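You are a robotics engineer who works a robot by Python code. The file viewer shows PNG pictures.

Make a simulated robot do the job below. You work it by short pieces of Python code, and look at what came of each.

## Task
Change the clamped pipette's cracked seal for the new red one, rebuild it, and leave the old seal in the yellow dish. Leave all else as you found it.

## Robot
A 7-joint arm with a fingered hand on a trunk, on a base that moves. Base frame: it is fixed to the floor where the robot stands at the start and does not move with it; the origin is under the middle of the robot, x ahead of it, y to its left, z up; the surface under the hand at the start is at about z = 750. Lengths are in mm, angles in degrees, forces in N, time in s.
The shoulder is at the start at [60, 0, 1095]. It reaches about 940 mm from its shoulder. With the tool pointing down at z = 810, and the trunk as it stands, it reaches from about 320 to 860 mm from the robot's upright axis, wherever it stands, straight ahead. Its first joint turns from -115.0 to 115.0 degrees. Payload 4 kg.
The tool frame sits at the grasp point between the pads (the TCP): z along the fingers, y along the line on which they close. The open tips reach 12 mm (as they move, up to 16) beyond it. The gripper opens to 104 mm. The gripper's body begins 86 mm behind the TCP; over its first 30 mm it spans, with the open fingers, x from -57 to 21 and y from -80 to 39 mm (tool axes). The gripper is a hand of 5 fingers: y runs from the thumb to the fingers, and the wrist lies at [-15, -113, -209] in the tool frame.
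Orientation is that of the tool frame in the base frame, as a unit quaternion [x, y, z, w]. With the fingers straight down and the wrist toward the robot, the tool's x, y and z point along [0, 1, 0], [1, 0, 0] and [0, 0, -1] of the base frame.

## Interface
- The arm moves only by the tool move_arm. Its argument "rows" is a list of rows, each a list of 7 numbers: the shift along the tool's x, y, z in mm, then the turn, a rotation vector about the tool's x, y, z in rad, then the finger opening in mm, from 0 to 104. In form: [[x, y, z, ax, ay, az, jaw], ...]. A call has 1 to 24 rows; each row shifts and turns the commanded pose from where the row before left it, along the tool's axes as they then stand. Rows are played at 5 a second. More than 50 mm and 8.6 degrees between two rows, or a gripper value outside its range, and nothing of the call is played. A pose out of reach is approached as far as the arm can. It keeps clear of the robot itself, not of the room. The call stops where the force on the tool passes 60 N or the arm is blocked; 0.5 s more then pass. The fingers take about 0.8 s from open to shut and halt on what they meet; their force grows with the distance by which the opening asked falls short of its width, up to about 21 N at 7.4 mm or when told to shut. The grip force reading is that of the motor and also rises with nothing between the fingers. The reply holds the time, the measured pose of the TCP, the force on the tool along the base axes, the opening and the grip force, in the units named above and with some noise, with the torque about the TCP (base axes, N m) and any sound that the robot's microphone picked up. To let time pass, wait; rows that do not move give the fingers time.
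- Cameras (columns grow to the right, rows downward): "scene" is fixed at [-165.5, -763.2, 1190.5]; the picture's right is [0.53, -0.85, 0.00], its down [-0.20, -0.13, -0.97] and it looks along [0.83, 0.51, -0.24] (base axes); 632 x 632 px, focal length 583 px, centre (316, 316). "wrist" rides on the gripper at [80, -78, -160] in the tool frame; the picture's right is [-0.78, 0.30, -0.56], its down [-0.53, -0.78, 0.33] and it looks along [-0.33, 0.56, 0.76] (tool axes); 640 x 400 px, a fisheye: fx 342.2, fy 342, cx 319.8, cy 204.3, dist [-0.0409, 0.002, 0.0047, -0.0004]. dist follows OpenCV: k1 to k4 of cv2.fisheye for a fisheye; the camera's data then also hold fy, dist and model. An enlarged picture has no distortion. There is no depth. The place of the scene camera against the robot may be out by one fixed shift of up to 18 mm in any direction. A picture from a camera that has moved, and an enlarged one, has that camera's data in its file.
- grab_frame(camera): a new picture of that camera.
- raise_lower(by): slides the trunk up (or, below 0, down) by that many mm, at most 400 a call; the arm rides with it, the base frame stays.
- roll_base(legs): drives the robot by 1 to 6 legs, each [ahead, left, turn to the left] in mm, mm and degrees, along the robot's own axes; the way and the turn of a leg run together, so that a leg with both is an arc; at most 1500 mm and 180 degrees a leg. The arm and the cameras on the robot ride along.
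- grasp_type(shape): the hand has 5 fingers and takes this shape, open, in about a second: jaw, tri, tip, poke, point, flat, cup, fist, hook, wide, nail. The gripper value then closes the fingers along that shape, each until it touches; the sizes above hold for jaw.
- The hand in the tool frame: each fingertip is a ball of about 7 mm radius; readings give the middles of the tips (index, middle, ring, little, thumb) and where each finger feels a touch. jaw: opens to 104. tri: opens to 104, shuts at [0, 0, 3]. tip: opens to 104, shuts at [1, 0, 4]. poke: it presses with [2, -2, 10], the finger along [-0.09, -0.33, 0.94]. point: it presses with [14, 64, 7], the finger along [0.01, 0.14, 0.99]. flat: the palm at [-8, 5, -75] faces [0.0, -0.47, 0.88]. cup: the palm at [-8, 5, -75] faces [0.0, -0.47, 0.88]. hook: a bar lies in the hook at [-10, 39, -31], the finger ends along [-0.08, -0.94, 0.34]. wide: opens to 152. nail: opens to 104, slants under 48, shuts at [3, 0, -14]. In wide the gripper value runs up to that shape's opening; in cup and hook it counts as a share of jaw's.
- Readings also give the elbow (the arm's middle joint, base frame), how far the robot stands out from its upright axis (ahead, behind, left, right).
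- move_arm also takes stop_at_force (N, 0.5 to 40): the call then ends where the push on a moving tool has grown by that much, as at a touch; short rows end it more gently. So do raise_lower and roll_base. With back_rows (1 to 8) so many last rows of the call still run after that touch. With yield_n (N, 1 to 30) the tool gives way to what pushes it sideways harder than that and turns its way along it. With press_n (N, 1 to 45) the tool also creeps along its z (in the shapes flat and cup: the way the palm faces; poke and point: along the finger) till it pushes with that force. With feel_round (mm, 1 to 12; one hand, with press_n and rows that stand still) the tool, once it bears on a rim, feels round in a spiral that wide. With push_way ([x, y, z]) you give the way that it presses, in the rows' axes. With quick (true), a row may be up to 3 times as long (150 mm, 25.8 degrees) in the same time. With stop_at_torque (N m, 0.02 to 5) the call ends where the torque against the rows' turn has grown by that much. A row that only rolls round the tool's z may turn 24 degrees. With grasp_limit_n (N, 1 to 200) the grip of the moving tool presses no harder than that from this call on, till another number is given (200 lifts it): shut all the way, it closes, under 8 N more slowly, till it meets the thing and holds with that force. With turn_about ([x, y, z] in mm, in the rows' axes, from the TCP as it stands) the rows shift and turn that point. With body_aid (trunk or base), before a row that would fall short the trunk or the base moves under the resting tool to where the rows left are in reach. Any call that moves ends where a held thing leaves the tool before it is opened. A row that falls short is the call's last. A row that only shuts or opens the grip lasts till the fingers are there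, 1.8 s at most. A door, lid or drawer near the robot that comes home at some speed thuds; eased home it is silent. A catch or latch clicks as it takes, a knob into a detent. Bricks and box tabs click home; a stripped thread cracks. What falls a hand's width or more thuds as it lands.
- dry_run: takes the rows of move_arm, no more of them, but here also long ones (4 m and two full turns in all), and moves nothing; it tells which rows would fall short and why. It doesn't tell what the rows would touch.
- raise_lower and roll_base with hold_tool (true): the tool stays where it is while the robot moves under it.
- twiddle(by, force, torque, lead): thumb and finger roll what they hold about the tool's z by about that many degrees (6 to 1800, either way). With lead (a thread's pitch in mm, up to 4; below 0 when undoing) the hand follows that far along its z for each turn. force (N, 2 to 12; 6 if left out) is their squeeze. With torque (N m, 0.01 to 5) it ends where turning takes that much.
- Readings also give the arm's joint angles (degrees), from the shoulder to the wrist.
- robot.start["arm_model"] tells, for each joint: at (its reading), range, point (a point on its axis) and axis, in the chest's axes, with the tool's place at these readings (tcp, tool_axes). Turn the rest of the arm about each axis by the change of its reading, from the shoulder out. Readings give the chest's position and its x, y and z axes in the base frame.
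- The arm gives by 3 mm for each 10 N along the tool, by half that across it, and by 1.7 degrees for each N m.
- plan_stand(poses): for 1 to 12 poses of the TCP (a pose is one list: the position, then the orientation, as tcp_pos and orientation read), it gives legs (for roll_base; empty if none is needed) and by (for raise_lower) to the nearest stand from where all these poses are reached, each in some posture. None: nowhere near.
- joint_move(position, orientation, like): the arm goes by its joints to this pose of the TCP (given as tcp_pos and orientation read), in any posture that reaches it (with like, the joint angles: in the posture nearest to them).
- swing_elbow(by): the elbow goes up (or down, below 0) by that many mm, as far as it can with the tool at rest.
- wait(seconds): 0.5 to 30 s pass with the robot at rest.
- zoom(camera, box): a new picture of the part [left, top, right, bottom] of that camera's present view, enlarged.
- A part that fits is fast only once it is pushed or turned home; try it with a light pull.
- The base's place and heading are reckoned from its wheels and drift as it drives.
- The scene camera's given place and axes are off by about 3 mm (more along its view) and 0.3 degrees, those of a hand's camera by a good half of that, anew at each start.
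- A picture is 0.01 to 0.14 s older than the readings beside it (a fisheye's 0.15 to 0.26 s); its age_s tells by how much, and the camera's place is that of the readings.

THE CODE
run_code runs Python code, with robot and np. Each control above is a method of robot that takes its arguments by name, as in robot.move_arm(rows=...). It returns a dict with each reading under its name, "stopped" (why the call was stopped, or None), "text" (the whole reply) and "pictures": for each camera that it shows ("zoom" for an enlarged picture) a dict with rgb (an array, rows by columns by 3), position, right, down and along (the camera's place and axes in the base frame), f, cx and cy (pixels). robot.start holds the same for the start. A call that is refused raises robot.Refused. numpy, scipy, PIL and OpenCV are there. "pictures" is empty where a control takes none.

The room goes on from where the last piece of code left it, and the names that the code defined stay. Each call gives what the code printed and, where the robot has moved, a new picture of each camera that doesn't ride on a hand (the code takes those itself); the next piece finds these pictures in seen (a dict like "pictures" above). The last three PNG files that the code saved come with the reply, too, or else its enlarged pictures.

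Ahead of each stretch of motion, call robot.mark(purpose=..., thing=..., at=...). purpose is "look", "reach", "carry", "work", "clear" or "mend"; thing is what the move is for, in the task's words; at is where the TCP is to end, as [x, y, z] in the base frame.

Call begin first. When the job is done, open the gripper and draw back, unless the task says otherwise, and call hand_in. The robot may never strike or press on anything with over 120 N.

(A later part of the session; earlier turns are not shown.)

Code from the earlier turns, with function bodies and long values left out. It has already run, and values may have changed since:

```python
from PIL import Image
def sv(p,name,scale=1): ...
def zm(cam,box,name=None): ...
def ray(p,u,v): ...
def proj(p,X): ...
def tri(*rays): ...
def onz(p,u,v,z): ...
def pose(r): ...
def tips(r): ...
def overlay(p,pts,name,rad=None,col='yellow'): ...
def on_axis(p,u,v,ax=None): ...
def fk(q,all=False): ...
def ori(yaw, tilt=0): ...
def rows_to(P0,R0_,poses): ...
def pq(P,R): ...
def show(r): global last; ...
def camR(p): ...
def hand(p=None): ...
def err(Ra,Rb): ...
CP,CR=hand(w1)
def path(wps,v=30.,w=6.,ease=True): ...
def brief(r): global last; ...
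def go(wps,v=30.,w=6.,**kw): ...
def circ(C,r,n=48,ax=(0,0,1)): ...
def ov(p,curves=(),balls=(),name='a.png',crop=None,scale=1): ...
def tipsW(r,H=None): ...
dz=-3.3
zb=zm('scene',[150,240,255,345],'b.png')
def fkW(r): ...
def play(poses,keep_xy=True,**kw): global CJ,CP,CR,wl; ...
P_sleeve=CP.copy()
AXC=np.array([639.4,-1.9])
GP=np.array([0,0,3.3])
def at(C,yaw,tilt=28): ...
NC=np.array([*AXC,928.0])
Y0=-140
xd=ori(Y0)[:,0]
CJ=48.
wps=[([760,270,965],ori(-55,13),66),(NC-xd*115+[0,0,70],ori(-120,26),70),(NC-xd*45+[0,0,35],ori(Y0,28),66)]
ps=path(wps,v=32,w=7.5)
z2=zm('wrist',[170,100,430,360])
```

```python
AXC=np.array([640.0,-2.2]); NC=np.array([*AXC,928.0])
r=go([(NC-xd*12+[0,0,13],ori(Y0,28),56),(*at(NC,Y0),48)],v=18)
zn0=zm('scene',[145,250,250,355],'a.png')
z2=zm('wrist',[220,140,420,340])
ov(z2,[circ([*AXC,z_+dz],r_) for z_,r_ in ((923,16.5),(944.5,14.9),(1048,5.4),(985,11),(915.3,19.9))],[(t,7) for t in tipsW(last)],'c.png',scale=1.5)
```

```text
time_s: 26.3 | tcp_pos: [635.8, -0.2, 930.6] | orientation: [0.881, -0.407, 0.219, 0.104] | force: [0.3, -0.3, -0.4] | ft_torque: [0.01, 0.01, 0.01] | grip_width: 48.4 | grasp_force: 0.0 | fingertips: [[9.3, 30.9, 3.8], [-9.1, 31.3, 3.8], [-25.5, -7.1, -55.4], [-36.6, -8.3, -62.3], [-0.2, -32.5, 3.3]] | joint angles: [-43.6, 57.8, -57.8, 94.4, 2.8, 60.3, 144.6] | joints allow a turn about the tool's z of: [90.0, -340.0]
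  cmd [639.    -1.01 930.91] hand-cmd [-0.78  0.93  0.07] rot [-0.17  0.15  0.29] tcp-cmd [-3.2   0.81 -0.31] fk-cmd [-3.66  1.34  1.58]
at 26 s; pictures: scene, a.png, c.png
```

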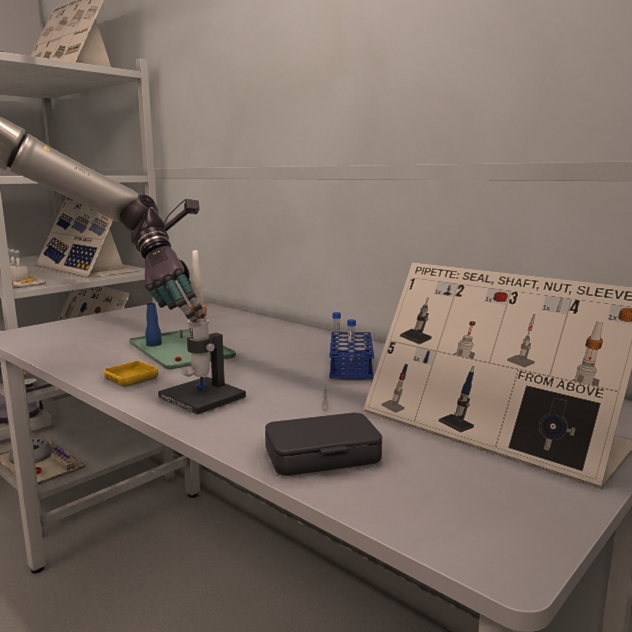

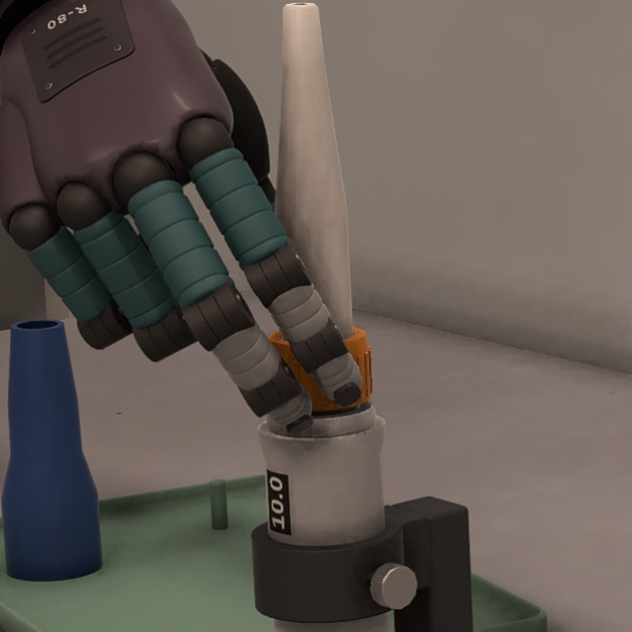

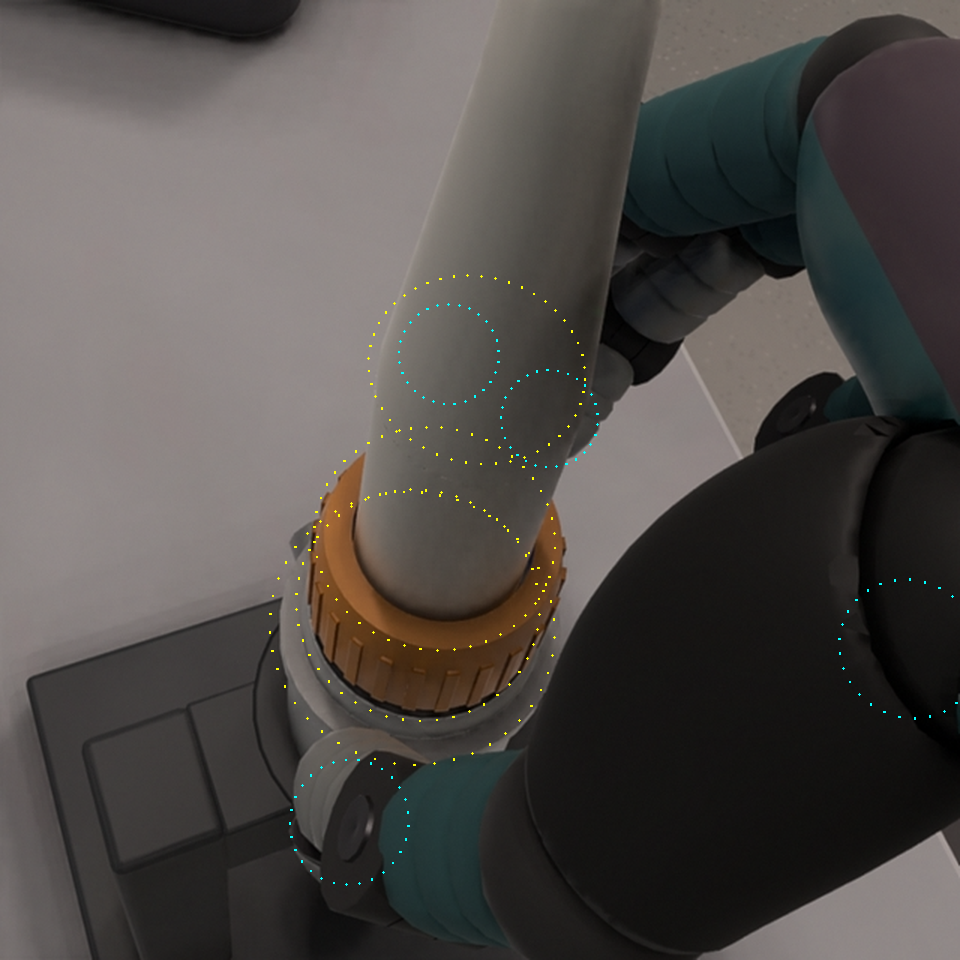

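```python
robot.mark(purpose='work',thing='nut',at=list(map(float,at(NC,Y0+40)[0])))
r=play([(CP,CR,15.)])
ps=[(*at(NC+[0,0,0.005*k],Y0+k),15.) for k in (2,6,11,17,23,29,35,40)]
r=play(ps,stop_at_force=15)
zn1=zm('scene',[145,250,250,355],'a.png')
z2=zm('wrist',[220,140,420,340],'b.png')
```

```text
time_s: 27.7 | tcp_pos: [635.5, -0.6, 930.6] | orientation: [0.881, -0.407, 0.219, 0.104] | force: [0.7, -1.2, -0.6] | mean force: [-0.1, -0.62, 0.17] | ft_torque: [0.0, 0.07, -0.02] | grip_width: 24.8 | grasp_force: 16.2 | fingertips: [[8.5, 18.5, 4.0], [-9.2, 18.8, 3.6], [-24.6, -6.2, -61.2], [-36.9, -7.3, -66.7], [-0.4, -21.3, 3.4]] | touch: [[7.3, 14.0, 3.5], [-7.1, 15.0, 4.7], -, -, [-0.4, -16.0, 2.0]] | joint angles: [-43.6, 57.8, -57.8, 94.5, 2.8, 60.3, 144.6] | joints allow a turn about the tool's z of: [90.0, -340.0]
  cmd [639.    -1.01 930.91] hand-cmd [-1.09  0.48  0.02] rot [-0.19  0.18  0.27] tcp-cmd [-3.5   0.41 -0.31] fk-cmd [-4.4   0.92  1.25]
time_s: 29.9 | tcp_pos: [636.2, -0.5, 930.8] | orientation: [0.967, -0.081, 0.241, 0.019] | force: [1.8, -2.1, -1.3] | ft_torque: [-0.04, 0.04, -0.04] | grip_width: 23.8 | grasp_force: 20.6 | fingertips: [[8.5, 18.5, 4.0], [-9.4, 20.2, 4.3], [-24.7, -4.4, -65.2], [-36.8, -5.4, -69.6], [-0.6, -19.8, 2.1]] | touch: [[7.4, 13.7, 2.8], [-7.6, 15.8, 4.6], -, -, [-0.7, -15.3, 2.0]] | joint angles: [-49.0, 46.7, -59.0, 116.7, -12.3, 19.5, 126.1] | joints allow a turn about the tool's z of: [150.0, -330.0]
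  cmd [638.47  -1.93 931.11] hand-cmd [-1.74 -0.55  0.05] rot [ 0.15 -0.02  0.44] tcp-cmd [-2.27  1.43 -0.31] fk-cmd [-3.97 -0.14  0.45]
at 30 s; pictures: scene, a.png, b.png
```

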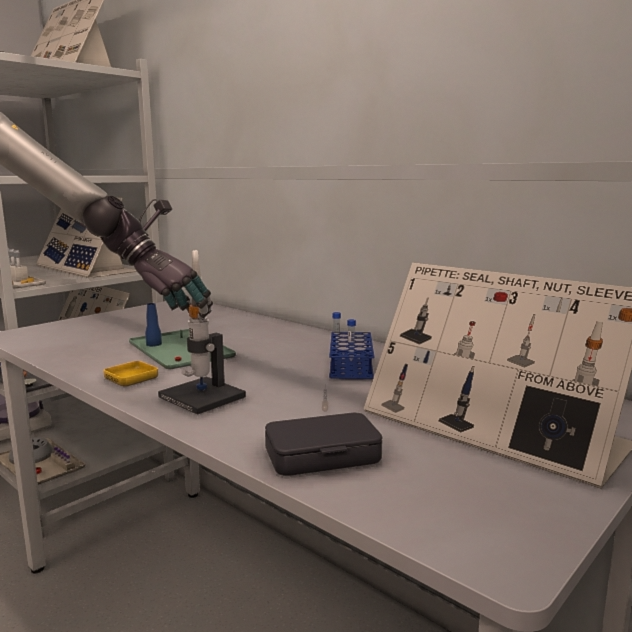

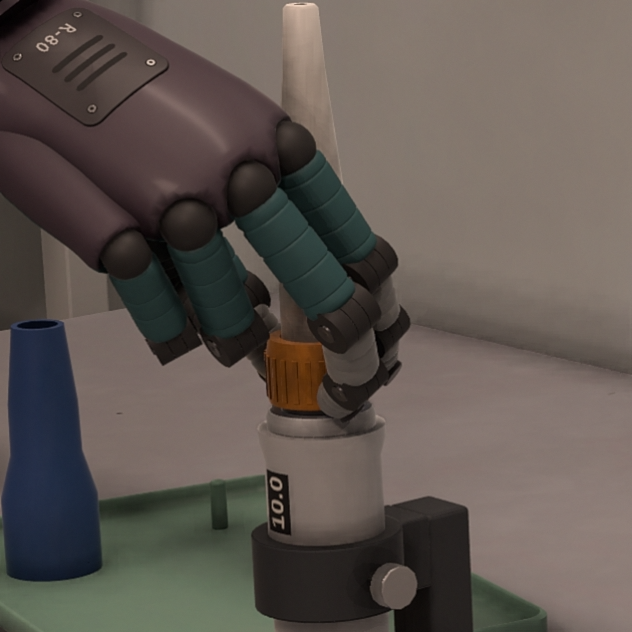

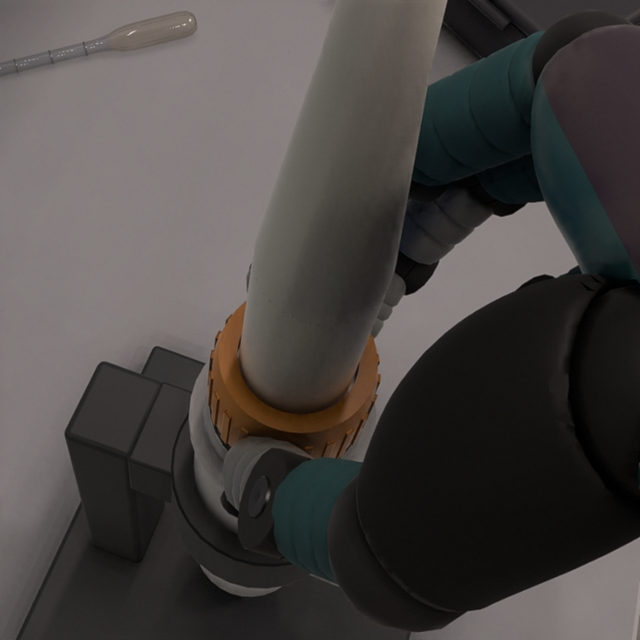

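```python
AXC=np.array([640.2,-2.5]); 
def turn(y0,y1,z0,z1,j,step=8.3,ax0=None):
    n=int(np.ceil(abs(y1-y0)/step+0.9)); wt=np.ones(n); wt[0]=wt[-1]=0.55
    s=np.cumsum(wt)/wt.sum()
    return [(*at([*AXC,z0+(z1-z0)*t],y0+(y1-y0)*t),j) for t in s]
robot.mark(purpose='work',thing='nut',at=[641,-2,932])
ps=turn(-100,90,928.2,929.4,15.); print(len(ps))
r=play(ps,stop_at_force=12,keep_xy=True)
zn2=zm('scene',[145,250,250,355],'a.png')
z2=zm('wrist',[220,140,420,340],'b.png')
```

```text
24
time_s: 35.1 | tcp_pos: [638.5, -2.1, 932.4] | orientation: [-0.001, 0.97, 0.0, -0.241] | force: [1.0, 2.5, 1.7] | ft_torque: [0.06, -0.07, -0.01] | grip_width: 21.9 | grasp_force: 20.9 | fingertips: [[8.5, 18.5, 4.0], [-8.3, 18.7, 3.8], [-24.7, -4.4, -65.2], [-36.8, -5.4, -69.6], [0.4, -19.5, 2.2]] | touch: [[8.3, 13.1, 3.0], [-6.1, 16.0, 5.4], -, -, [-0.7, -14.4, 1.9]] | joint angles: [5.8, 64.9, -35.9, 56.7, -129.7, -110.3, 61.3] | joints allow a turn about the tool's z of: [140.0, -10.0]
  cmd [641.75  -2.5  932.31] hand-cmd [-2.24  1.36 -0.64] rot [0.22 0.04 0.35] tcp-cmd [-3.25  0.4   0.09] fk-cmd [-4.1   1.08 -0.26]
at 35 s; pictures: scene, a.png, b.png
```

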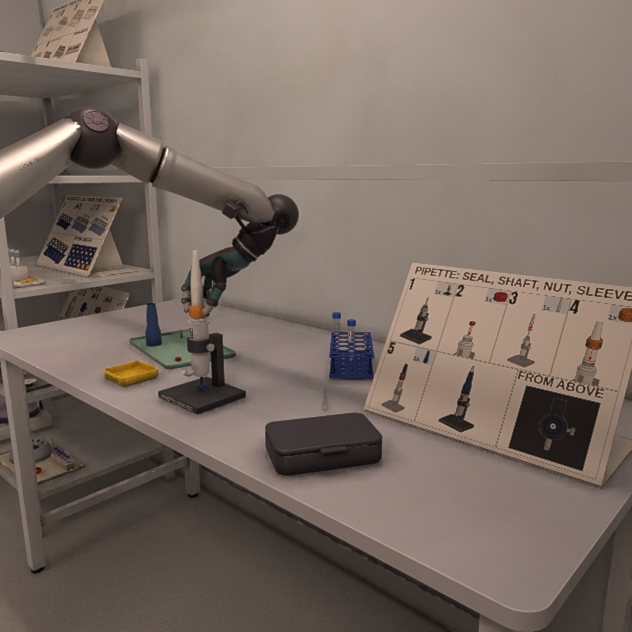

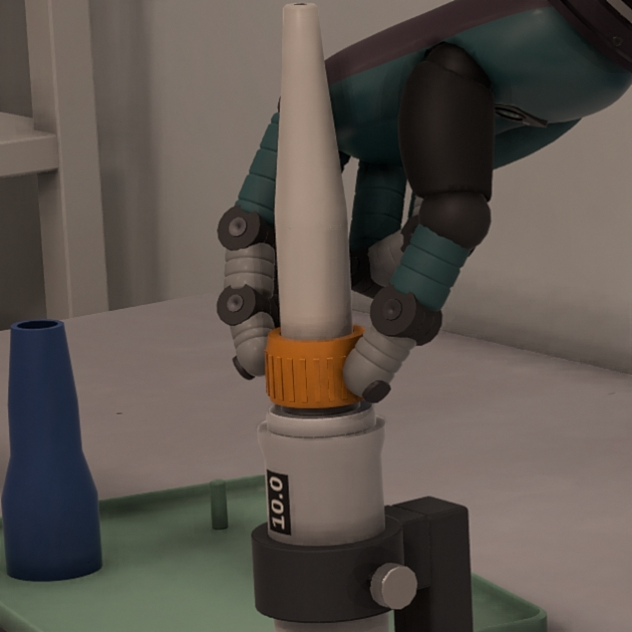

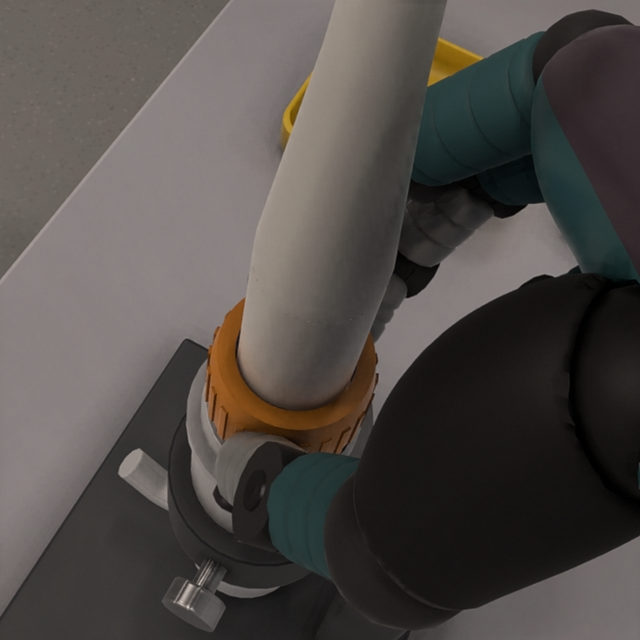

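```python
def side(ps,crop,name,scale=4):
    ims=[Image.fromarray(np.asarray(p['rgb']).astype('uint8')).crop(crop) for p in ps]
    W,H=ims[0].size; out=Image.new('RGB',(W*len(ims),H))
    for i,im in enumerate(ims): out.paste(im,(i*W,0))
    out.resize((out.width*scale,H*scale),Image.LANCZOS).save(name)
AXC=np.array([640.3,-2.2])
robot.mark(purpose='work',thing='nut',at=[639,-1,932])
r=play([(CP.copy(),CR,52.)])
zn3=zm('scene',[145,250,250,355])
ps=turn(90,-160,929.4,928.9,52.,step=11); print(len(ps))
ps[-1]=(ps[-1][0],ps[-1][1],46.)
r=play(ps,quick=True)
zn4=zm('scene',[145,250,250,355],'a.png')
side([zn1,zn3,zn4],(250,310,390,450),'b.png',3)
z2=zm('wrist',[220,140,420,340],'c.png')
```

```text
time_s: 37.4 | tcp_pos: [640.3, -1.8, 930.5] | orientation: [-0.001, 0.97, -0.001, -0.241] | force: [0.8, 0.6, -0.2] | mean force: [0.19, 0.49, 0.33] | ft_torque: [-0.01, -0.01, 0.02] | grip_width: 52.1 | grasp_force: 0.0 | fingertips: [[9.1, 32.9, 3.7], [-9.4, 32.7, 3.5], [-25.0, -7.2, -55.0], [-35.8, -8.2, -62.0], [-0.4, -34.4, 2.3]] | joint angles: [5.7, 64.9, -35.9, 56.8, -129.6, -110.2, 61.4] | joints allow a turn about the tool's z of: [130.0, -10.0]
  cmd [641.75  -2.5  932.31] hand-cmd [-2.86  1.71 -1.78] rot [0.04 0.15 0.13] tcp-cmd [-1.45  0.7  -1.81] fk-cmd [-4.1   1.74 -0.62]
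24
time_s: 43.5 | tcp_pos: [639.6, 0.3, 929.8] | orientation: [0.795, -0.556, 0.197, 0.141] | force: [0.5, -0.4, -0.1] | ft_torque: [0.01, 0.02, -0.01] | grip_width: 46.6 | grasp_force: 0.1 | fingertips: [[9.2, 30.6, 3.6], [-8.3, 30.3, 4.4], [-25.0, -7.2, -55.0], [-36.8, -8.0, -61.1], [-0.5, -31.2, 3.5]] | joint angles: [-37.2, 64.1, -58.8, 81.9, 11.2, 79.0, 153.8] | joints allow a turn about the tool's z of: [60.0, -360.0]
  cmd [639.77  -0.74 931.81] hand-cmd [-2.44 -0.01 -1.13] rot [-0.29  0.2   0.05] tcp-cmd [-0.17  1.04 -2.01] fk-cmd [-4.41  1.2  -0.08]
at 44 s; pictures: scene, a.png, b.png, c.png
```

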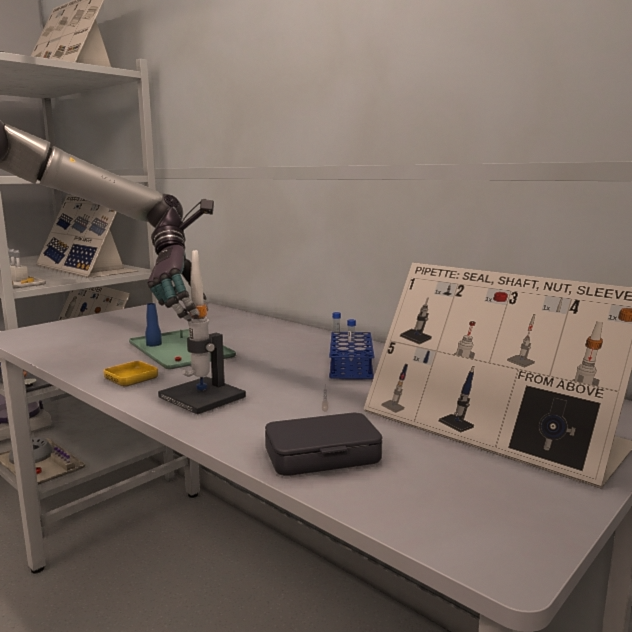

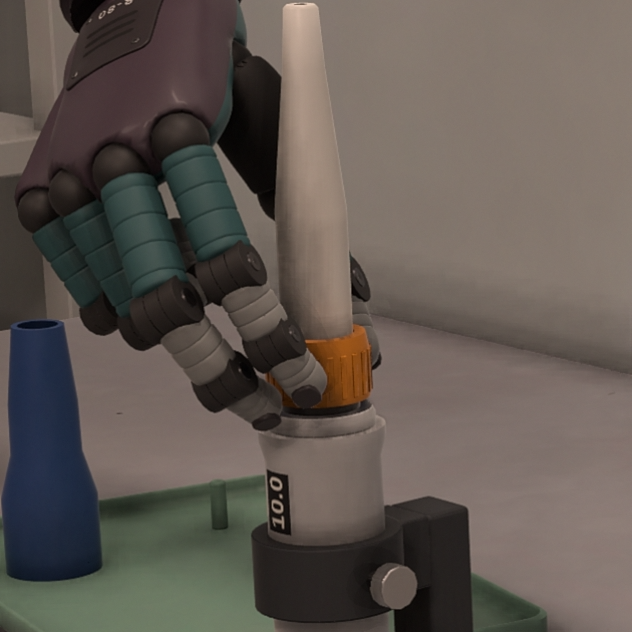

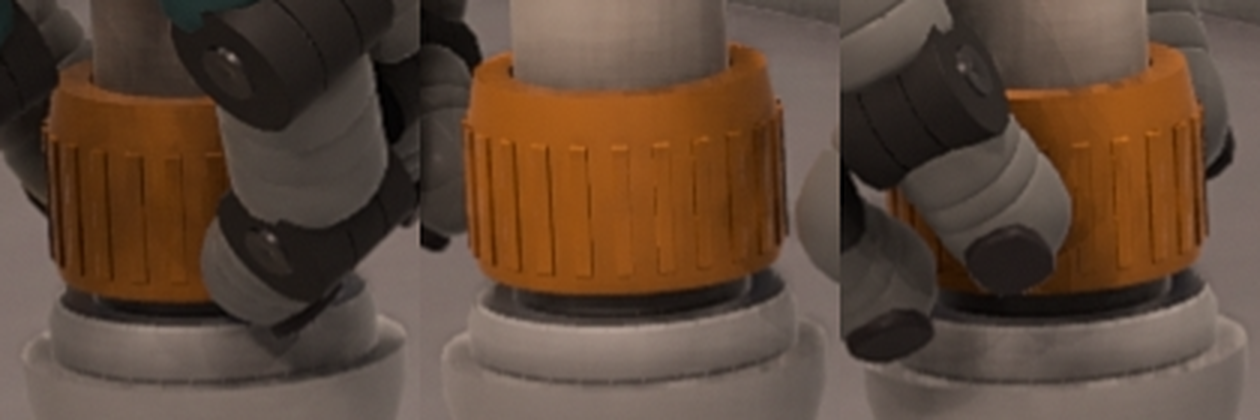

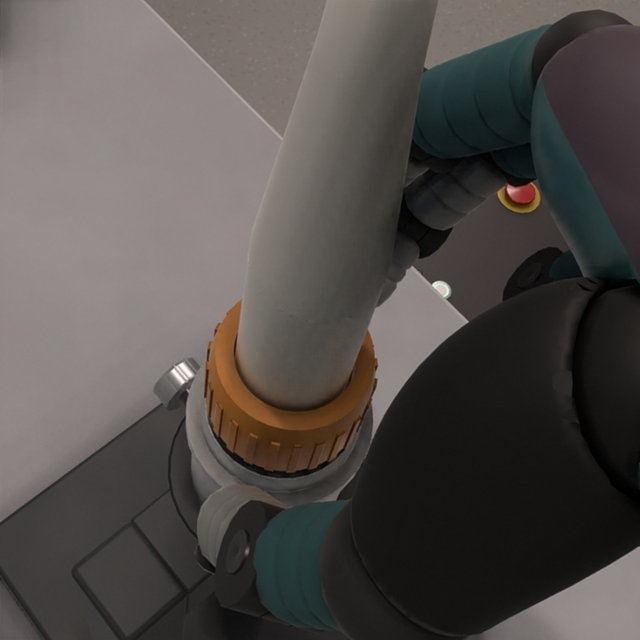

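```python
robot.mark(purpose='work',thing='nut',at=[641,-3,935])
r=play([(*at([*AXC,930.0],-160),15.)])
ps=turn(-160,20,930.0,932.2,15.); print(len(ps))
r=play(ps+[ps[-1]]*(24-len(ps)) if len(ps)<24 else ps,stop_at_force=12)
zn5=zm('scene',[145,250,250,355],'a.png')
side([zn3,zn5],(250,310,390,450),'b.png',4)
z2=zm('wrist',[220,140,420,340],'c.png')
```

```text
time_s: 44.3 | tcp_pos: [637.8, -1.1, 933.9] | orientation: [0.795, -0.556, 0.197, 0.141] | force: [-1.6, -0.3, 0.1] | ft_torque: [0.01, -0.01, 0.0] | grip_width: 23.7 | grasp_force: 21.3 | fingertips: [[9.4, 18.9, 4.9], [-7.9, 18.7, 4.2], [-25.0, -7.2, -55.0], [-36.0, -7.5, -61.7], [-0.1, -22.2, 2.5]] | touch: [[7.3, 15.3, 4.3], [-7.3, 14.1, 4.4], -, -, [-0.4, -16.0, 4.1]] | joint angles: [-37.3, 63.9, -58.9, 82.0, 11.1, 79.0, 153.7] | joints allow a turn about the tool's z of: [60.0, -360.0]
  cmd [639.77  -0.74 932.91] hand-cmd [-3.4   0.44 -0.73] rot [-0.29  0.28 -0.  ] tcp-cmd [-1.97 -0.36  0.99] fk-cmd [-4.58  1.26  0.47]
23
time_s: 49.4 | tcp_pos: [638.2, -3.8, 933.6] | orientation: [0.559, 0.793, 0.137, -0.2] | force: [1.7, 1.1, -3.3] | ft_torque: [-0.05, -0.03, -0.03] | grip_width: 21.7 | grasp_force: 18.8 | fingertips: [[9.1, 18.2, 4.2], [-8.4, 17.8, 3.7], [-25.3, -3.2, -65.7], [-37.4, -5.3, -71.1], [0.1, -20.9, 3.3]] | touch: [[7.3, 14.6, 3.5], [-6.6, 13.2, 4.9], -, -, [0.2, -16.3, 3.6]] | joint angles: [6.8, 46.5, -37.6, 95.7, -101.5, -74.9, 89.7] | joints allow a turn about the tool's z of: [70.0, -110.0]
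  cmd [640.83  -3.66 935.11] hand-cmd [-1.94  0.64 -2.92] rot [-0.04  0.12 -0.22] tcp-cmd [-2.63 -0.14 -1.51] fk-cmd [-2.2   0.32 -1.4 ]
at 49 s; pictures: scene, a.png, b.png, c.png
```

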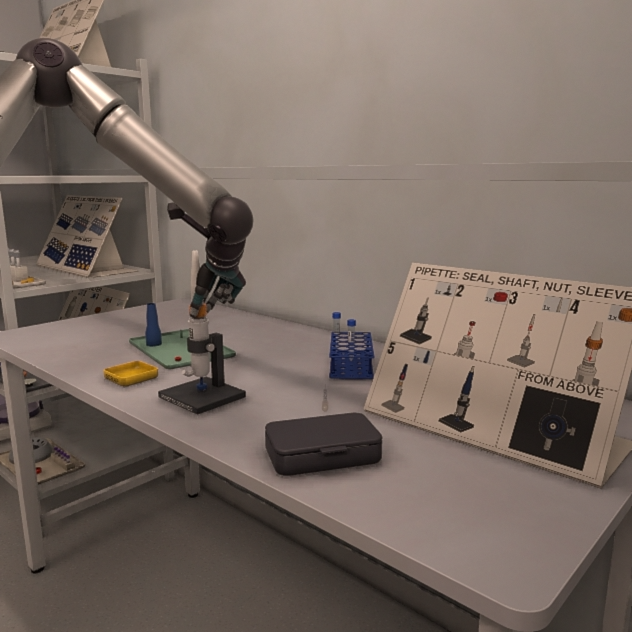

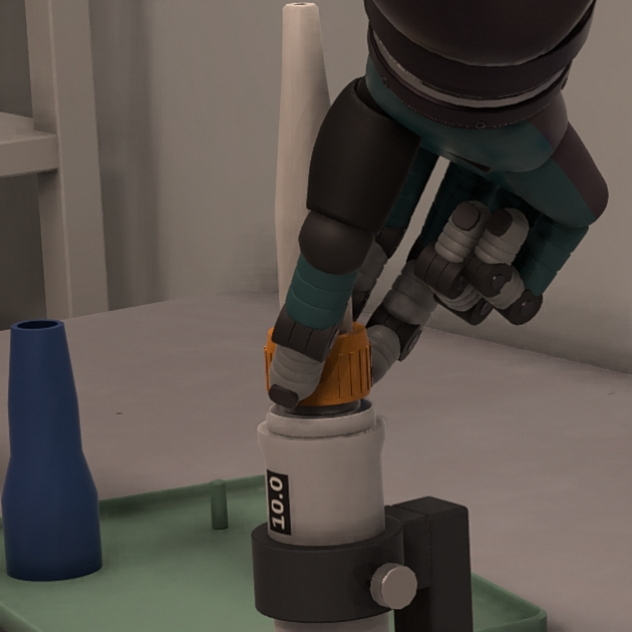

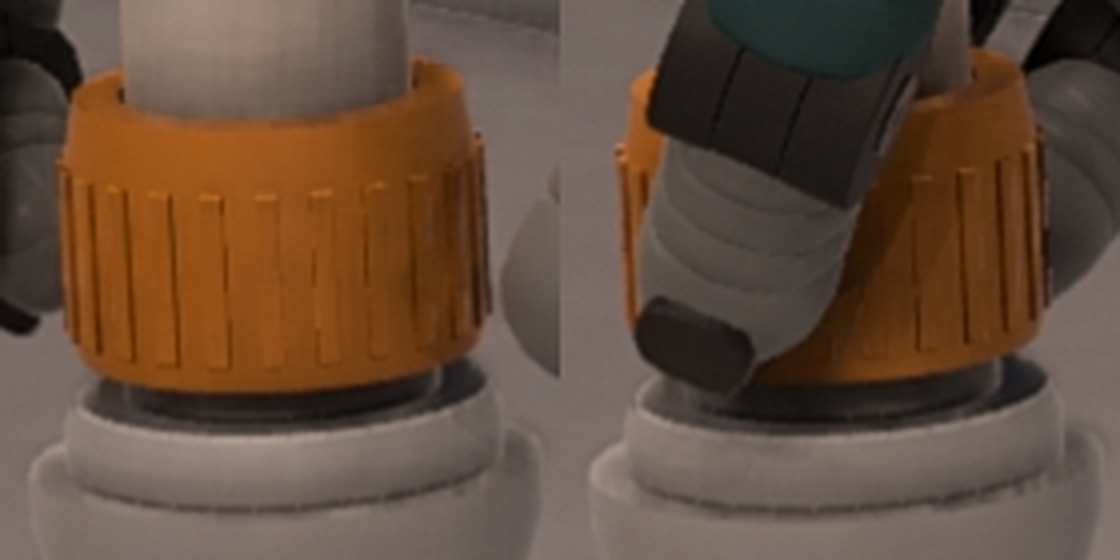

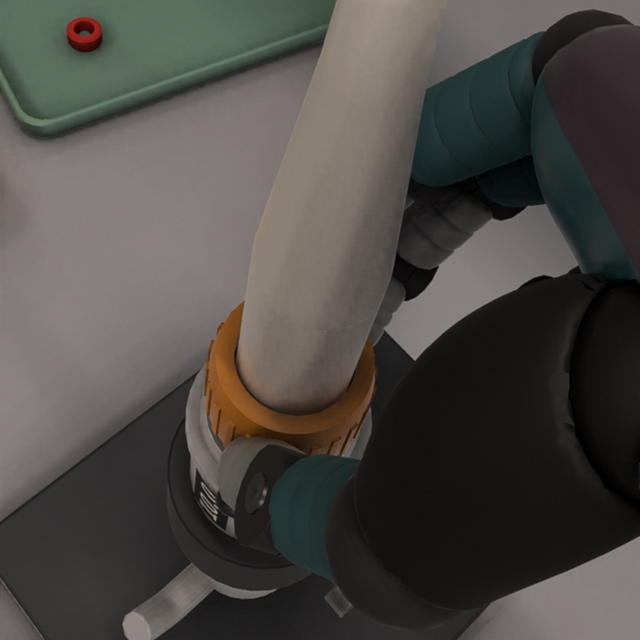

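```python
AXC=np.array([640.5,-2.0])
ps=turn(20,90,932.2,933.0,15.)
r=play(ps+[ps[-1]]*2,stop_at_force=12)
zn6=zm('scene',[145,250,250,355],'a.png')
side([zn3,zn6],(250,310,390,450),'b.png',4)
```

```text
time_s: 51.9 | tcp_pos: [639.8, -0.6, 932.9] | orientation: [0.001, 0.971, 0.001, -0.24] | force: [0.4, 2.4, -5.8] | mean force: [0.52, 1.96, -5.75] | ft_torque: [0.04, -0.04, -0.01] | grip_width: 21.6 | grasp_force: 18.9 | fingertips: [[9.1, 18.2, 4.2], [-8.4, 17.8, 3.7], [-25.3, -3.2, -65.7], [-37.4, -5.3, -71.1], [0.1, -20.9, 3.3]] | touch: [[7.2, 15.1, 3.3], [-7.3, 14.5, 5.8], -, -, [0.1, -15.4, 2.9]] | joint angles: [7.3, 63.5, -32.0, 57.1, -132.5, -108.8, 62.7] | joints allow a turn about the tool's z of: [130.0, -10.0]
  cmd [642.05  -2.   935.91] hand-cmd [-1.88  0.13 -1.2 ] rot [ 0.04 -0.1  -0.1 ] tcp-cmd [-2.25  1.4  -3.01] fk-cmd [-2.74  0.23 -1.65]
at 52 s; pictures: scene, a.png, b.png
```

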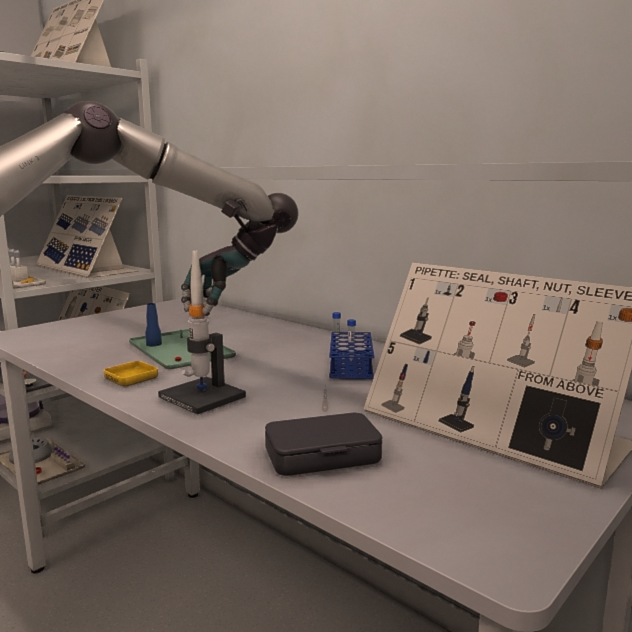

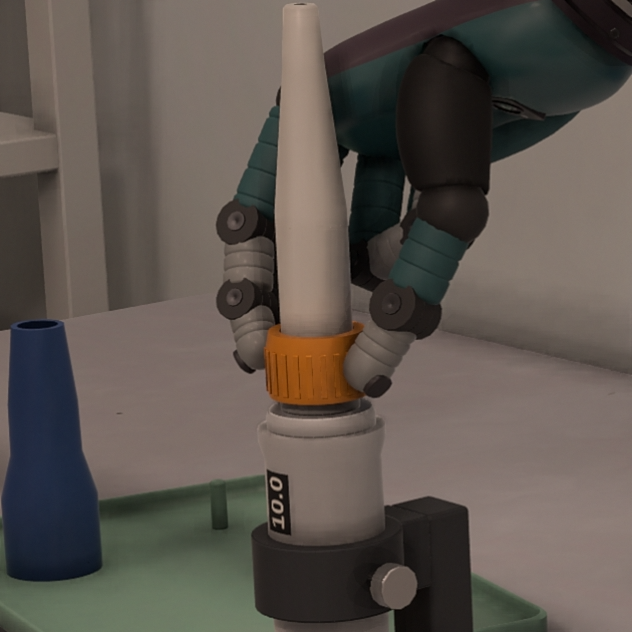

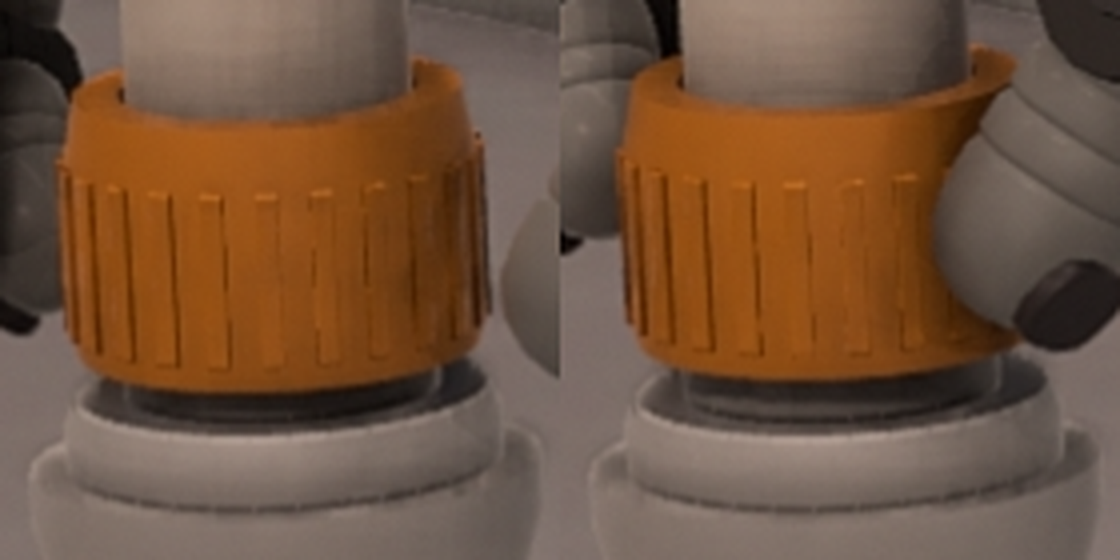

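```python
robot.mark(purpose='work',thing='nut',at=[641,-3,936])
r=play([(*at([*AXC,931.5],90),52.)])
ps=turn(90,-160,931.5,931.0,52.,step=11); ps[-1]=(ps[-1][0],ps[-1][1],46.)
r=play(ps,quick=True)
AXC=np.array([640.2,-2.2])
r=play([(*at([*AXC,931.0],-160),15.)])
ps=turn(-160,10,931.0,933.3,15.); print(len(ps))
r=play(ps+[ps[-1]]*(24-len(ps)),stop_at_force=12)
zn7=zm('scene',[145,250,250,355],'a.png')
side([zn6,zn7],(250,310,390,450),'b.png',4)
z2=zm('wrist',[220,140,420,340],'c.png')
```

```text
time_s: 53.5 | tcp_pos: [638.9, 0.1, 934.5] | orientation: [0.001, 0.97, 0.0, -0.242] | force: [0.7, 0.0, 0.6] | ft_torque: [0.0, -0.01, 0.01] | grip_width: 52.9 | grasp_force: 0.0 | fingertips: [[7.5, 33.0, 3.6], [-9.4, 33.9, 3.9], [-24.7, -6.4, -55.5], [-37.4, -8.1, -62.0], [-0.4, -35.1, 3.1]] | joint angles: [7.2, 63.5, -32.0, 57.0, -132.4, -108.9, 63.0] | joints allow a turn about the tool's z of: [130.0, -10.0]
  cmd [642.05  -2.   934.41] hand-cmd [-4.31  1.99 -0.34] rot [-0.01  0.11 -0.06] tcp-cmd [-3.15  2.1   0.09] fk-cmd [-2.72  1.32  0.78]
time_s: 59.7 | tcp_pos: [637.4, -0.2, 934.9] | orientation: [0.794, -0.557, 0.198, 0.14] | force: [0.2, 0.3, -0.7] | ft_torque: [0.0, -0.02, -0.02] | grip_width: 44.8 | grasp_force: 0.0 | fingertips: [[8.0, 30.6, 4.5], [-8.9, 29.7, 4.1], [-25.5, -6.5, -54.7], [-36.0, -8.2, -62.0], [0.1, -30.5, 2.9]] | joint angles: [-38.3, 65.3, -61.8, 82.0, 13.6, 79.6, 151.7] | joints allow a turn about the tool's z of: [60.0, -360.0]
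  cmd [639.97  -0.54 933.91] hand-cmd [-2.54 -0.21  1.36] rot [-0.21  0.07 -0.15] tcp-cmd [-2.57  0.34  0.99] fk-cmd [-3.01 -0.71  0.93]
time_s: 61.1 | tcp_pos: [637.6, -0.4, 934.6] | orientation: [0.795, -0.557, 0.197, 0.14] | force: [1.6, -0.9, -0.8] | ft_torque: [0.05, -0.04, -0.03] | grip_width: 22.5 | grasp_force: 20.9 | fingertips: [[9.6, 17.7, 4.0], [-9.5, 18.7, 3.1], [-24.9, -7.2, -61.2], [-35.7, -7.3, -67.2], [0.1, -21.2, 3.2]] | touch: [[8.5, 14.8, 3.5], [-8.1, 14.8, 3.2], -, -, [-0.1, -15.6, 2.5]] | joint angles: [-38.3, 65.2, -61.8, 82.0, 13.6, 79.6, 151.6] | joints allow a turn about the tool's z of: [60.0, -360.0]
  cmd [639.67  -0.74 933.91] hand-cmd [-2.09 -0.16  1.03] rot [-0.18  0.06 -0.11] tcp-cmd [-2.07  0.34  0.69] fk-cmd [-2.23 -0.36  1.22]
22
time_s: 66.1 | tcp_pos: [637.5, -4.2, 936.3] | orientation: [0.626, 0.742, 0.155, -0.186] | force: [1.6, 1.9, -3.1] | mean force: [1.12, 1.88, -2.91] | ft_torque: [-0.03, -0.04, -0.01] | grip_width: 22.0 | grasp_force: 19.8 | fingertips: [[8.6, 18.9, 3.9], [-9.1, 19.3, 4.0], [-24.7, -3.4, -65.8], [-36.2, -5.9, -70.8], [-0.3, -19.7, 3.0]] | touch: [[8.9, 15.6, 4.5], [-6.9, 15.1, 5.7], -, -, [1.5, -15.5, 2.7]] | joint angles: [8.0, 41.9, -34.5, 101.7, -98.9, -66.4, 92.8] | joints allow a turn about the tool's z of: [60.0, -130.0]
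  cmd [640.47  -3.73 936.21] hand-cmd [-2.19 -0.63 -0.15] rot [ 0.14  0.27 -0.26] tcp-cmd [-2.97 -0.47  0.09] fk-cmd [-4.34 -1.24  0.05]
at 66 s; pictures: scene, a.png, b.png, c.png
```

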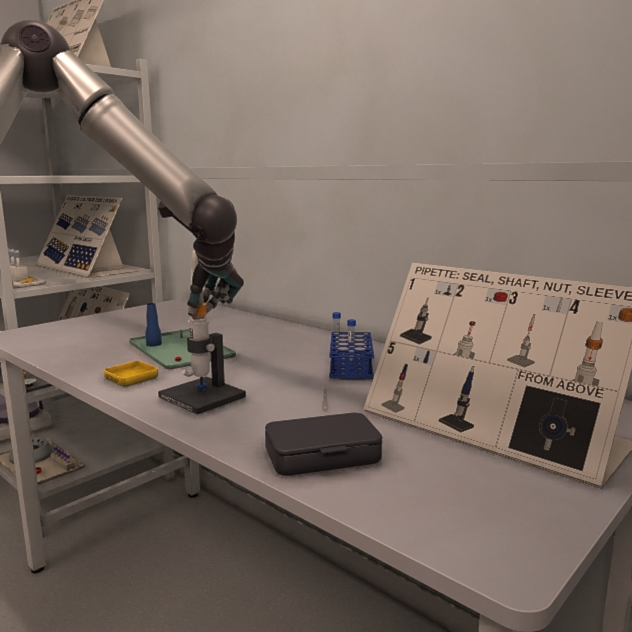

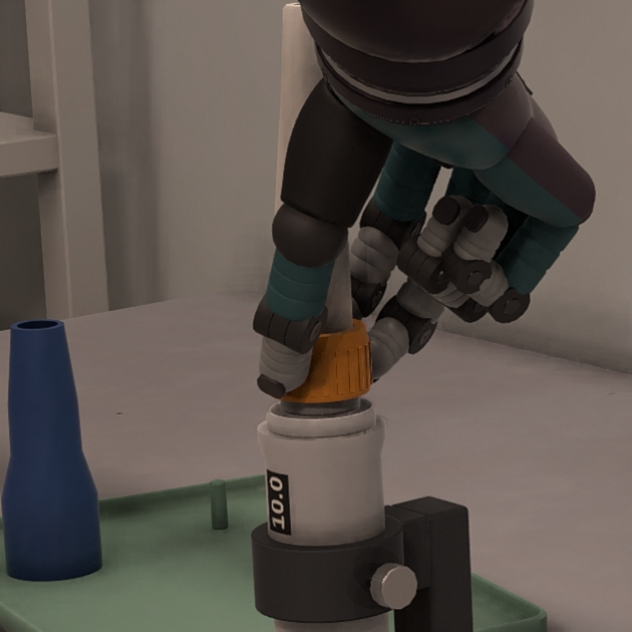

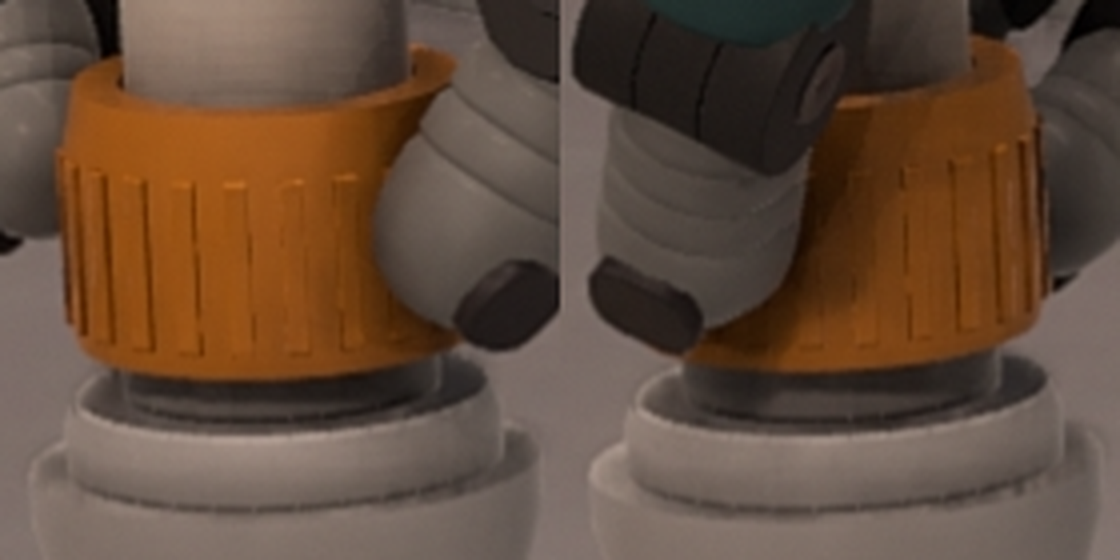

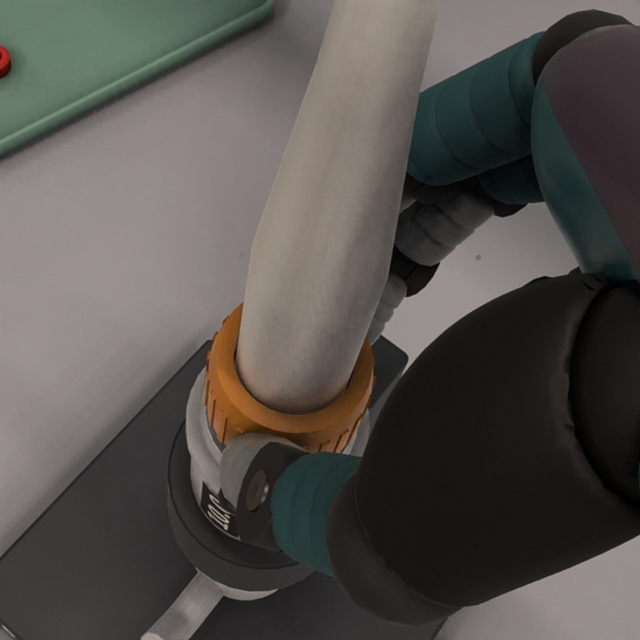

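```python
AXC=np.array([640.5,-1.6])
ps=turn(10,95,933.3,933.7,15.)
r=play(ps+[ps[-1]]*2,stop_at_force=12)
zn8=zm('scene',[145,250,250,355],'a.png')
side([zn6,zn8],(250,310,390,450),'b.png',4)
```

```text
time_s: 69.1 | tcp_pos: [639.1, -3.2, 937.2] | orientation: [-0.04, 0.97, -0.011, -0.241] | force: [2.7, 1.4, -4.0] | mean force: [2.07, 1.42, -2.82] | ft_torque: [0.03, -0.02, 0.0] | grip_width: 21.4 | grasp_force: 19.3 | fingertips: [[8.6, 18.9, 3.9], [-7.7, 19.0, 3.9], [-24.7, -3.4, -65.8], [-36.2, -5.9, -70.8], [-0.3, -19.7, 3.0]] | touch: [[8.1, 14.7, 3.6], [-5.7, 15.6, 5.9], -, -, [1.4, -15.7, 2.7]] | joint angles: [8.2, 63.3, -28.1, 55.1, -137.5, -109.5, 61.4] | joints allow a turn about the tool's z of: [140.0, -10.0]
  cmd [642.04  -1.46 936.61] hand-cmd [-1.65 -0.88  0.2 ] rot [ 0.03  0.03 -0.32] tcp-cmd [-2.94 -1.74  0.59] fk-cmd [-2.86 -0.3   0.87]
at 69 s; pictures: scene, a.png, b.png
```

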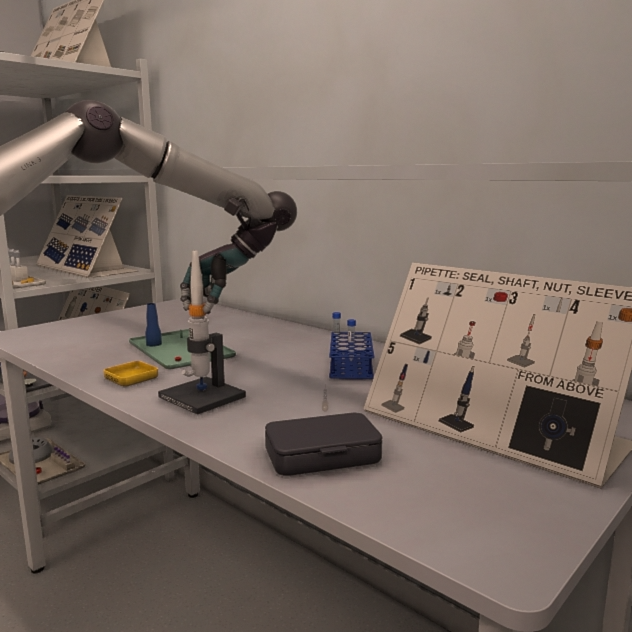

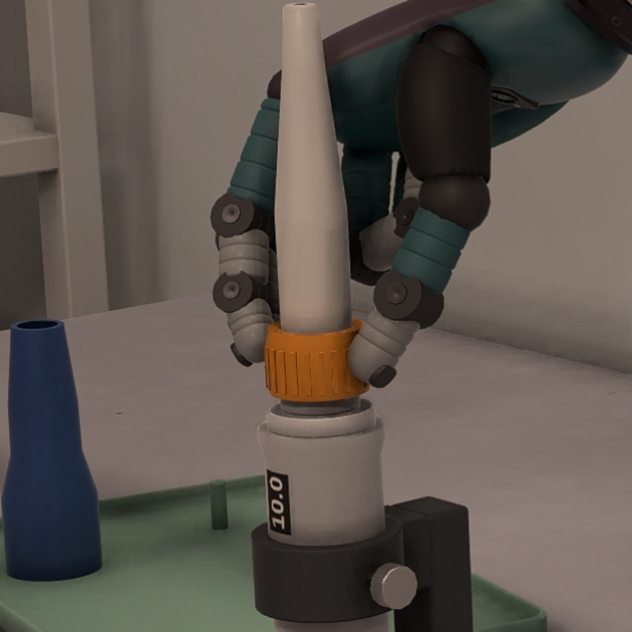

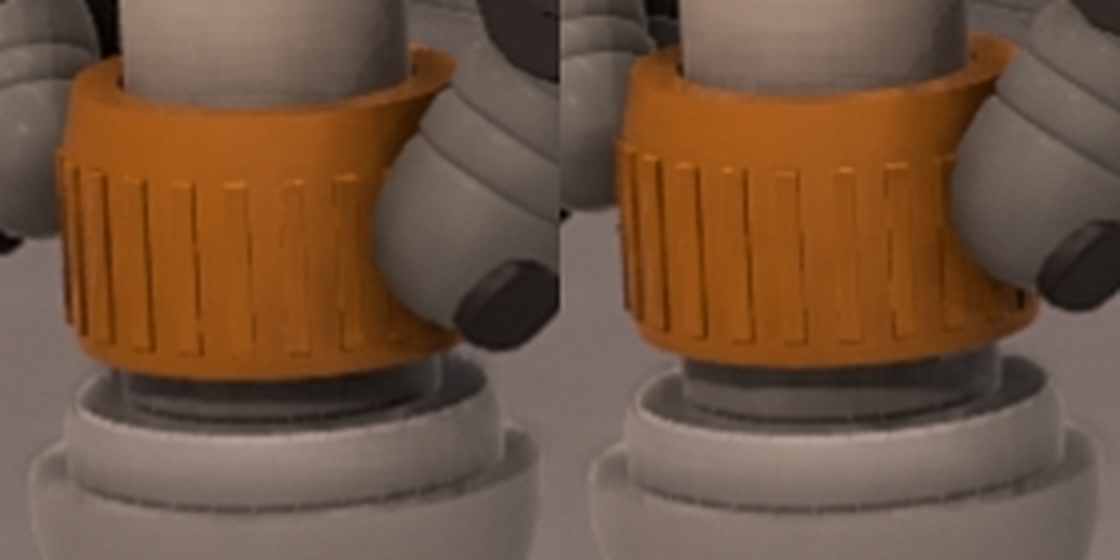

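```python
robot.mark(purpose='work',thing='nut',at=[641,-3,936])
r=play([(*at([*AXC,932.3],95),52.)])
AXC=np.array([640.3,-2.2])
ps=turn(95,-160,932.3,931.3,52.,step=11.2); ps[-1]=(ps[-1][0],ps[-1][1],46.)
r=play(ps,quick=True)
r=play([(*at([*AXC,931.3],-160),15.)])
AXC=np.array([640.5,-1.9])
ps=turn(-160,10,931.3,933.8,15.); print(len(ps))
r=play(ps+[ps[-1]]*(24-len(ps)),stop_at_force=12)
zn9=zm('scene',[145,250,250,355],'a.png')
side([zn7,zn9],(250,310,390,450),'b.png',4)
z2=zm('wrist',[220,140,420,340],'c.png')
```

```text
time_s: 70.6 | tcp_pos: [639.8, -0.9, 934.6] | orientation: [-0.039, 0.969, -0.011, -0.243] | force: [0.0, -0.4, 0.6] | ft_torque: [0.04, 0.0, -0.03] | grip_width: 52.4 | grasp_force: 0.2 | fingertips: [[8.8, 33.1, 4.8], [-8.1, 33.4, 3.6], [-25.4, -7.4, -55.4], [-35.3, -7.9, -61.4], [0.4, -33.2, 2.5]] | joint angles: [8.1, 63.4, -28.1, 55.1, -137.5, -109.4, 61.6] | joints allow a turn about the tool's z of: [140.0, -10.0]
  cmd [642.04  -1.46 935.21] hand-cmd [-2.82  0.69  0.39] rot [-0.14  0.15 -0.33] tcp-cmd [-2.24  0.56 -0.61] fk-cmd [-2.66 -0.35  1.66]
time_s: 76.4 | tcp_pos: [637.1, 1.8, 934.6] | orientation: [0.793, -0.558, 0.2, 0.14] | force: [-0.2, -0.2, -0.5] | ft_torque: [0.01, 0.0, -0.04] | grip_width: 45.8 | grasp_force: 0.1 | fingertips: [[9.1, 29.9, 4.1], [-8.5, 29.9, 3.8], [-25.8, -7.1, -54.7], [-36.9, -7.3, -61.6], [-0.4, -31.1, 2.9]] | joint angles: [-39.7, 67.6, -65.3, 81.9, 17.2, 80.4, 149.4] | joints allow a turn about the tool's z of: [60.0, -360.0]
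  cmd [639.77  -0.74 934.21] hand-cmd [-1.96  1.46 -0.7 ] rot [-0.23 -0.07 -0.25] tcp-cmd [-2.67  2.54  0.39] fk-cmd [-2.45  1.32 -1.38]
time_s: 77.8 | tcp_pos: [636.6, 0.0, 934.2] | orientation: [0.794, -0.558, 0.199, 0.139] | force: [-2.4, 1.5, 0.4] | mean force: [-0.46, 0.19, -0.04] | ft_torque: [0.0, 0.01, -0.02] | grip_width: 23.6 | grasp_force: 16.5 | fingertips: [[10.7, 18.2, 4.1], [-8.7, 18.7, 4.0], [-25.5, -6.7, -60.0], [-36.4, -6.5, -66.7], [-0.5, -21.4, 3.1]] | touch: [[8.0, 14.2, 2.7], [-6.3, 14.1, 4.7], -, -, [0.3, -15.6, 3.7]] | joint angles: [-39.6, 67.6, -65.3, 82.0, 17.1, 80.4, 149.3] | joints allow a turn about the tool's z of: [60.0, -360.0]
  cmd [639.77  -0.74 934.21] hand-cmd [-3.13 -0.93 -0.47] rot [-0.15 -0.01 -0.22] tcp-cmd [-3.17  0.74 -0.01] fk-cmd [-3.55  0.06 -1.29]
22
time_s: 82.8 | tcp_pos: [637.6, -3.8, 936.1] | orientation: [0.628, 0.74, 0.154, -0.187] | force: [-0.7, -0.6, -2.8] | mean force: [-0.72, -0.46, -2.57] | ft_torque: [-0.04, -0.05, -0.06] | grip_width: 21.6 | grasp_force: 18.8 | fingertips: [[9.7, 17.1, 4.2], [-10.2, 17.5, 3.3], [-25.7, -5.0, -65.0], [-38.4, -5.5, -70.4], [-0.5, -21.4, 3.1]] | touch: [[6.8, 13.9, 3.5], [-8.6, 13.7, 4.2], -, -, [-0.2, -15.9, 3.3]] | joint angles: [12.4, 39.9, -28.1, 101.8, -102.1, -62.5, 93.9] | joints allow a turn about the tool's z of: [60.0, -130.0]
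  cmd [640.77  -3.43 936.71] hand-cmd [-1.51  0.46 -1.01] rot [ 0.05  0.29 -0.43] tcp-cmd [-3.17 -0.37 -0.61] fk-cmd [-3.76 -0.8  -0.32]
at 83 s; pictures: scene, a.png, b.png, c.png
```

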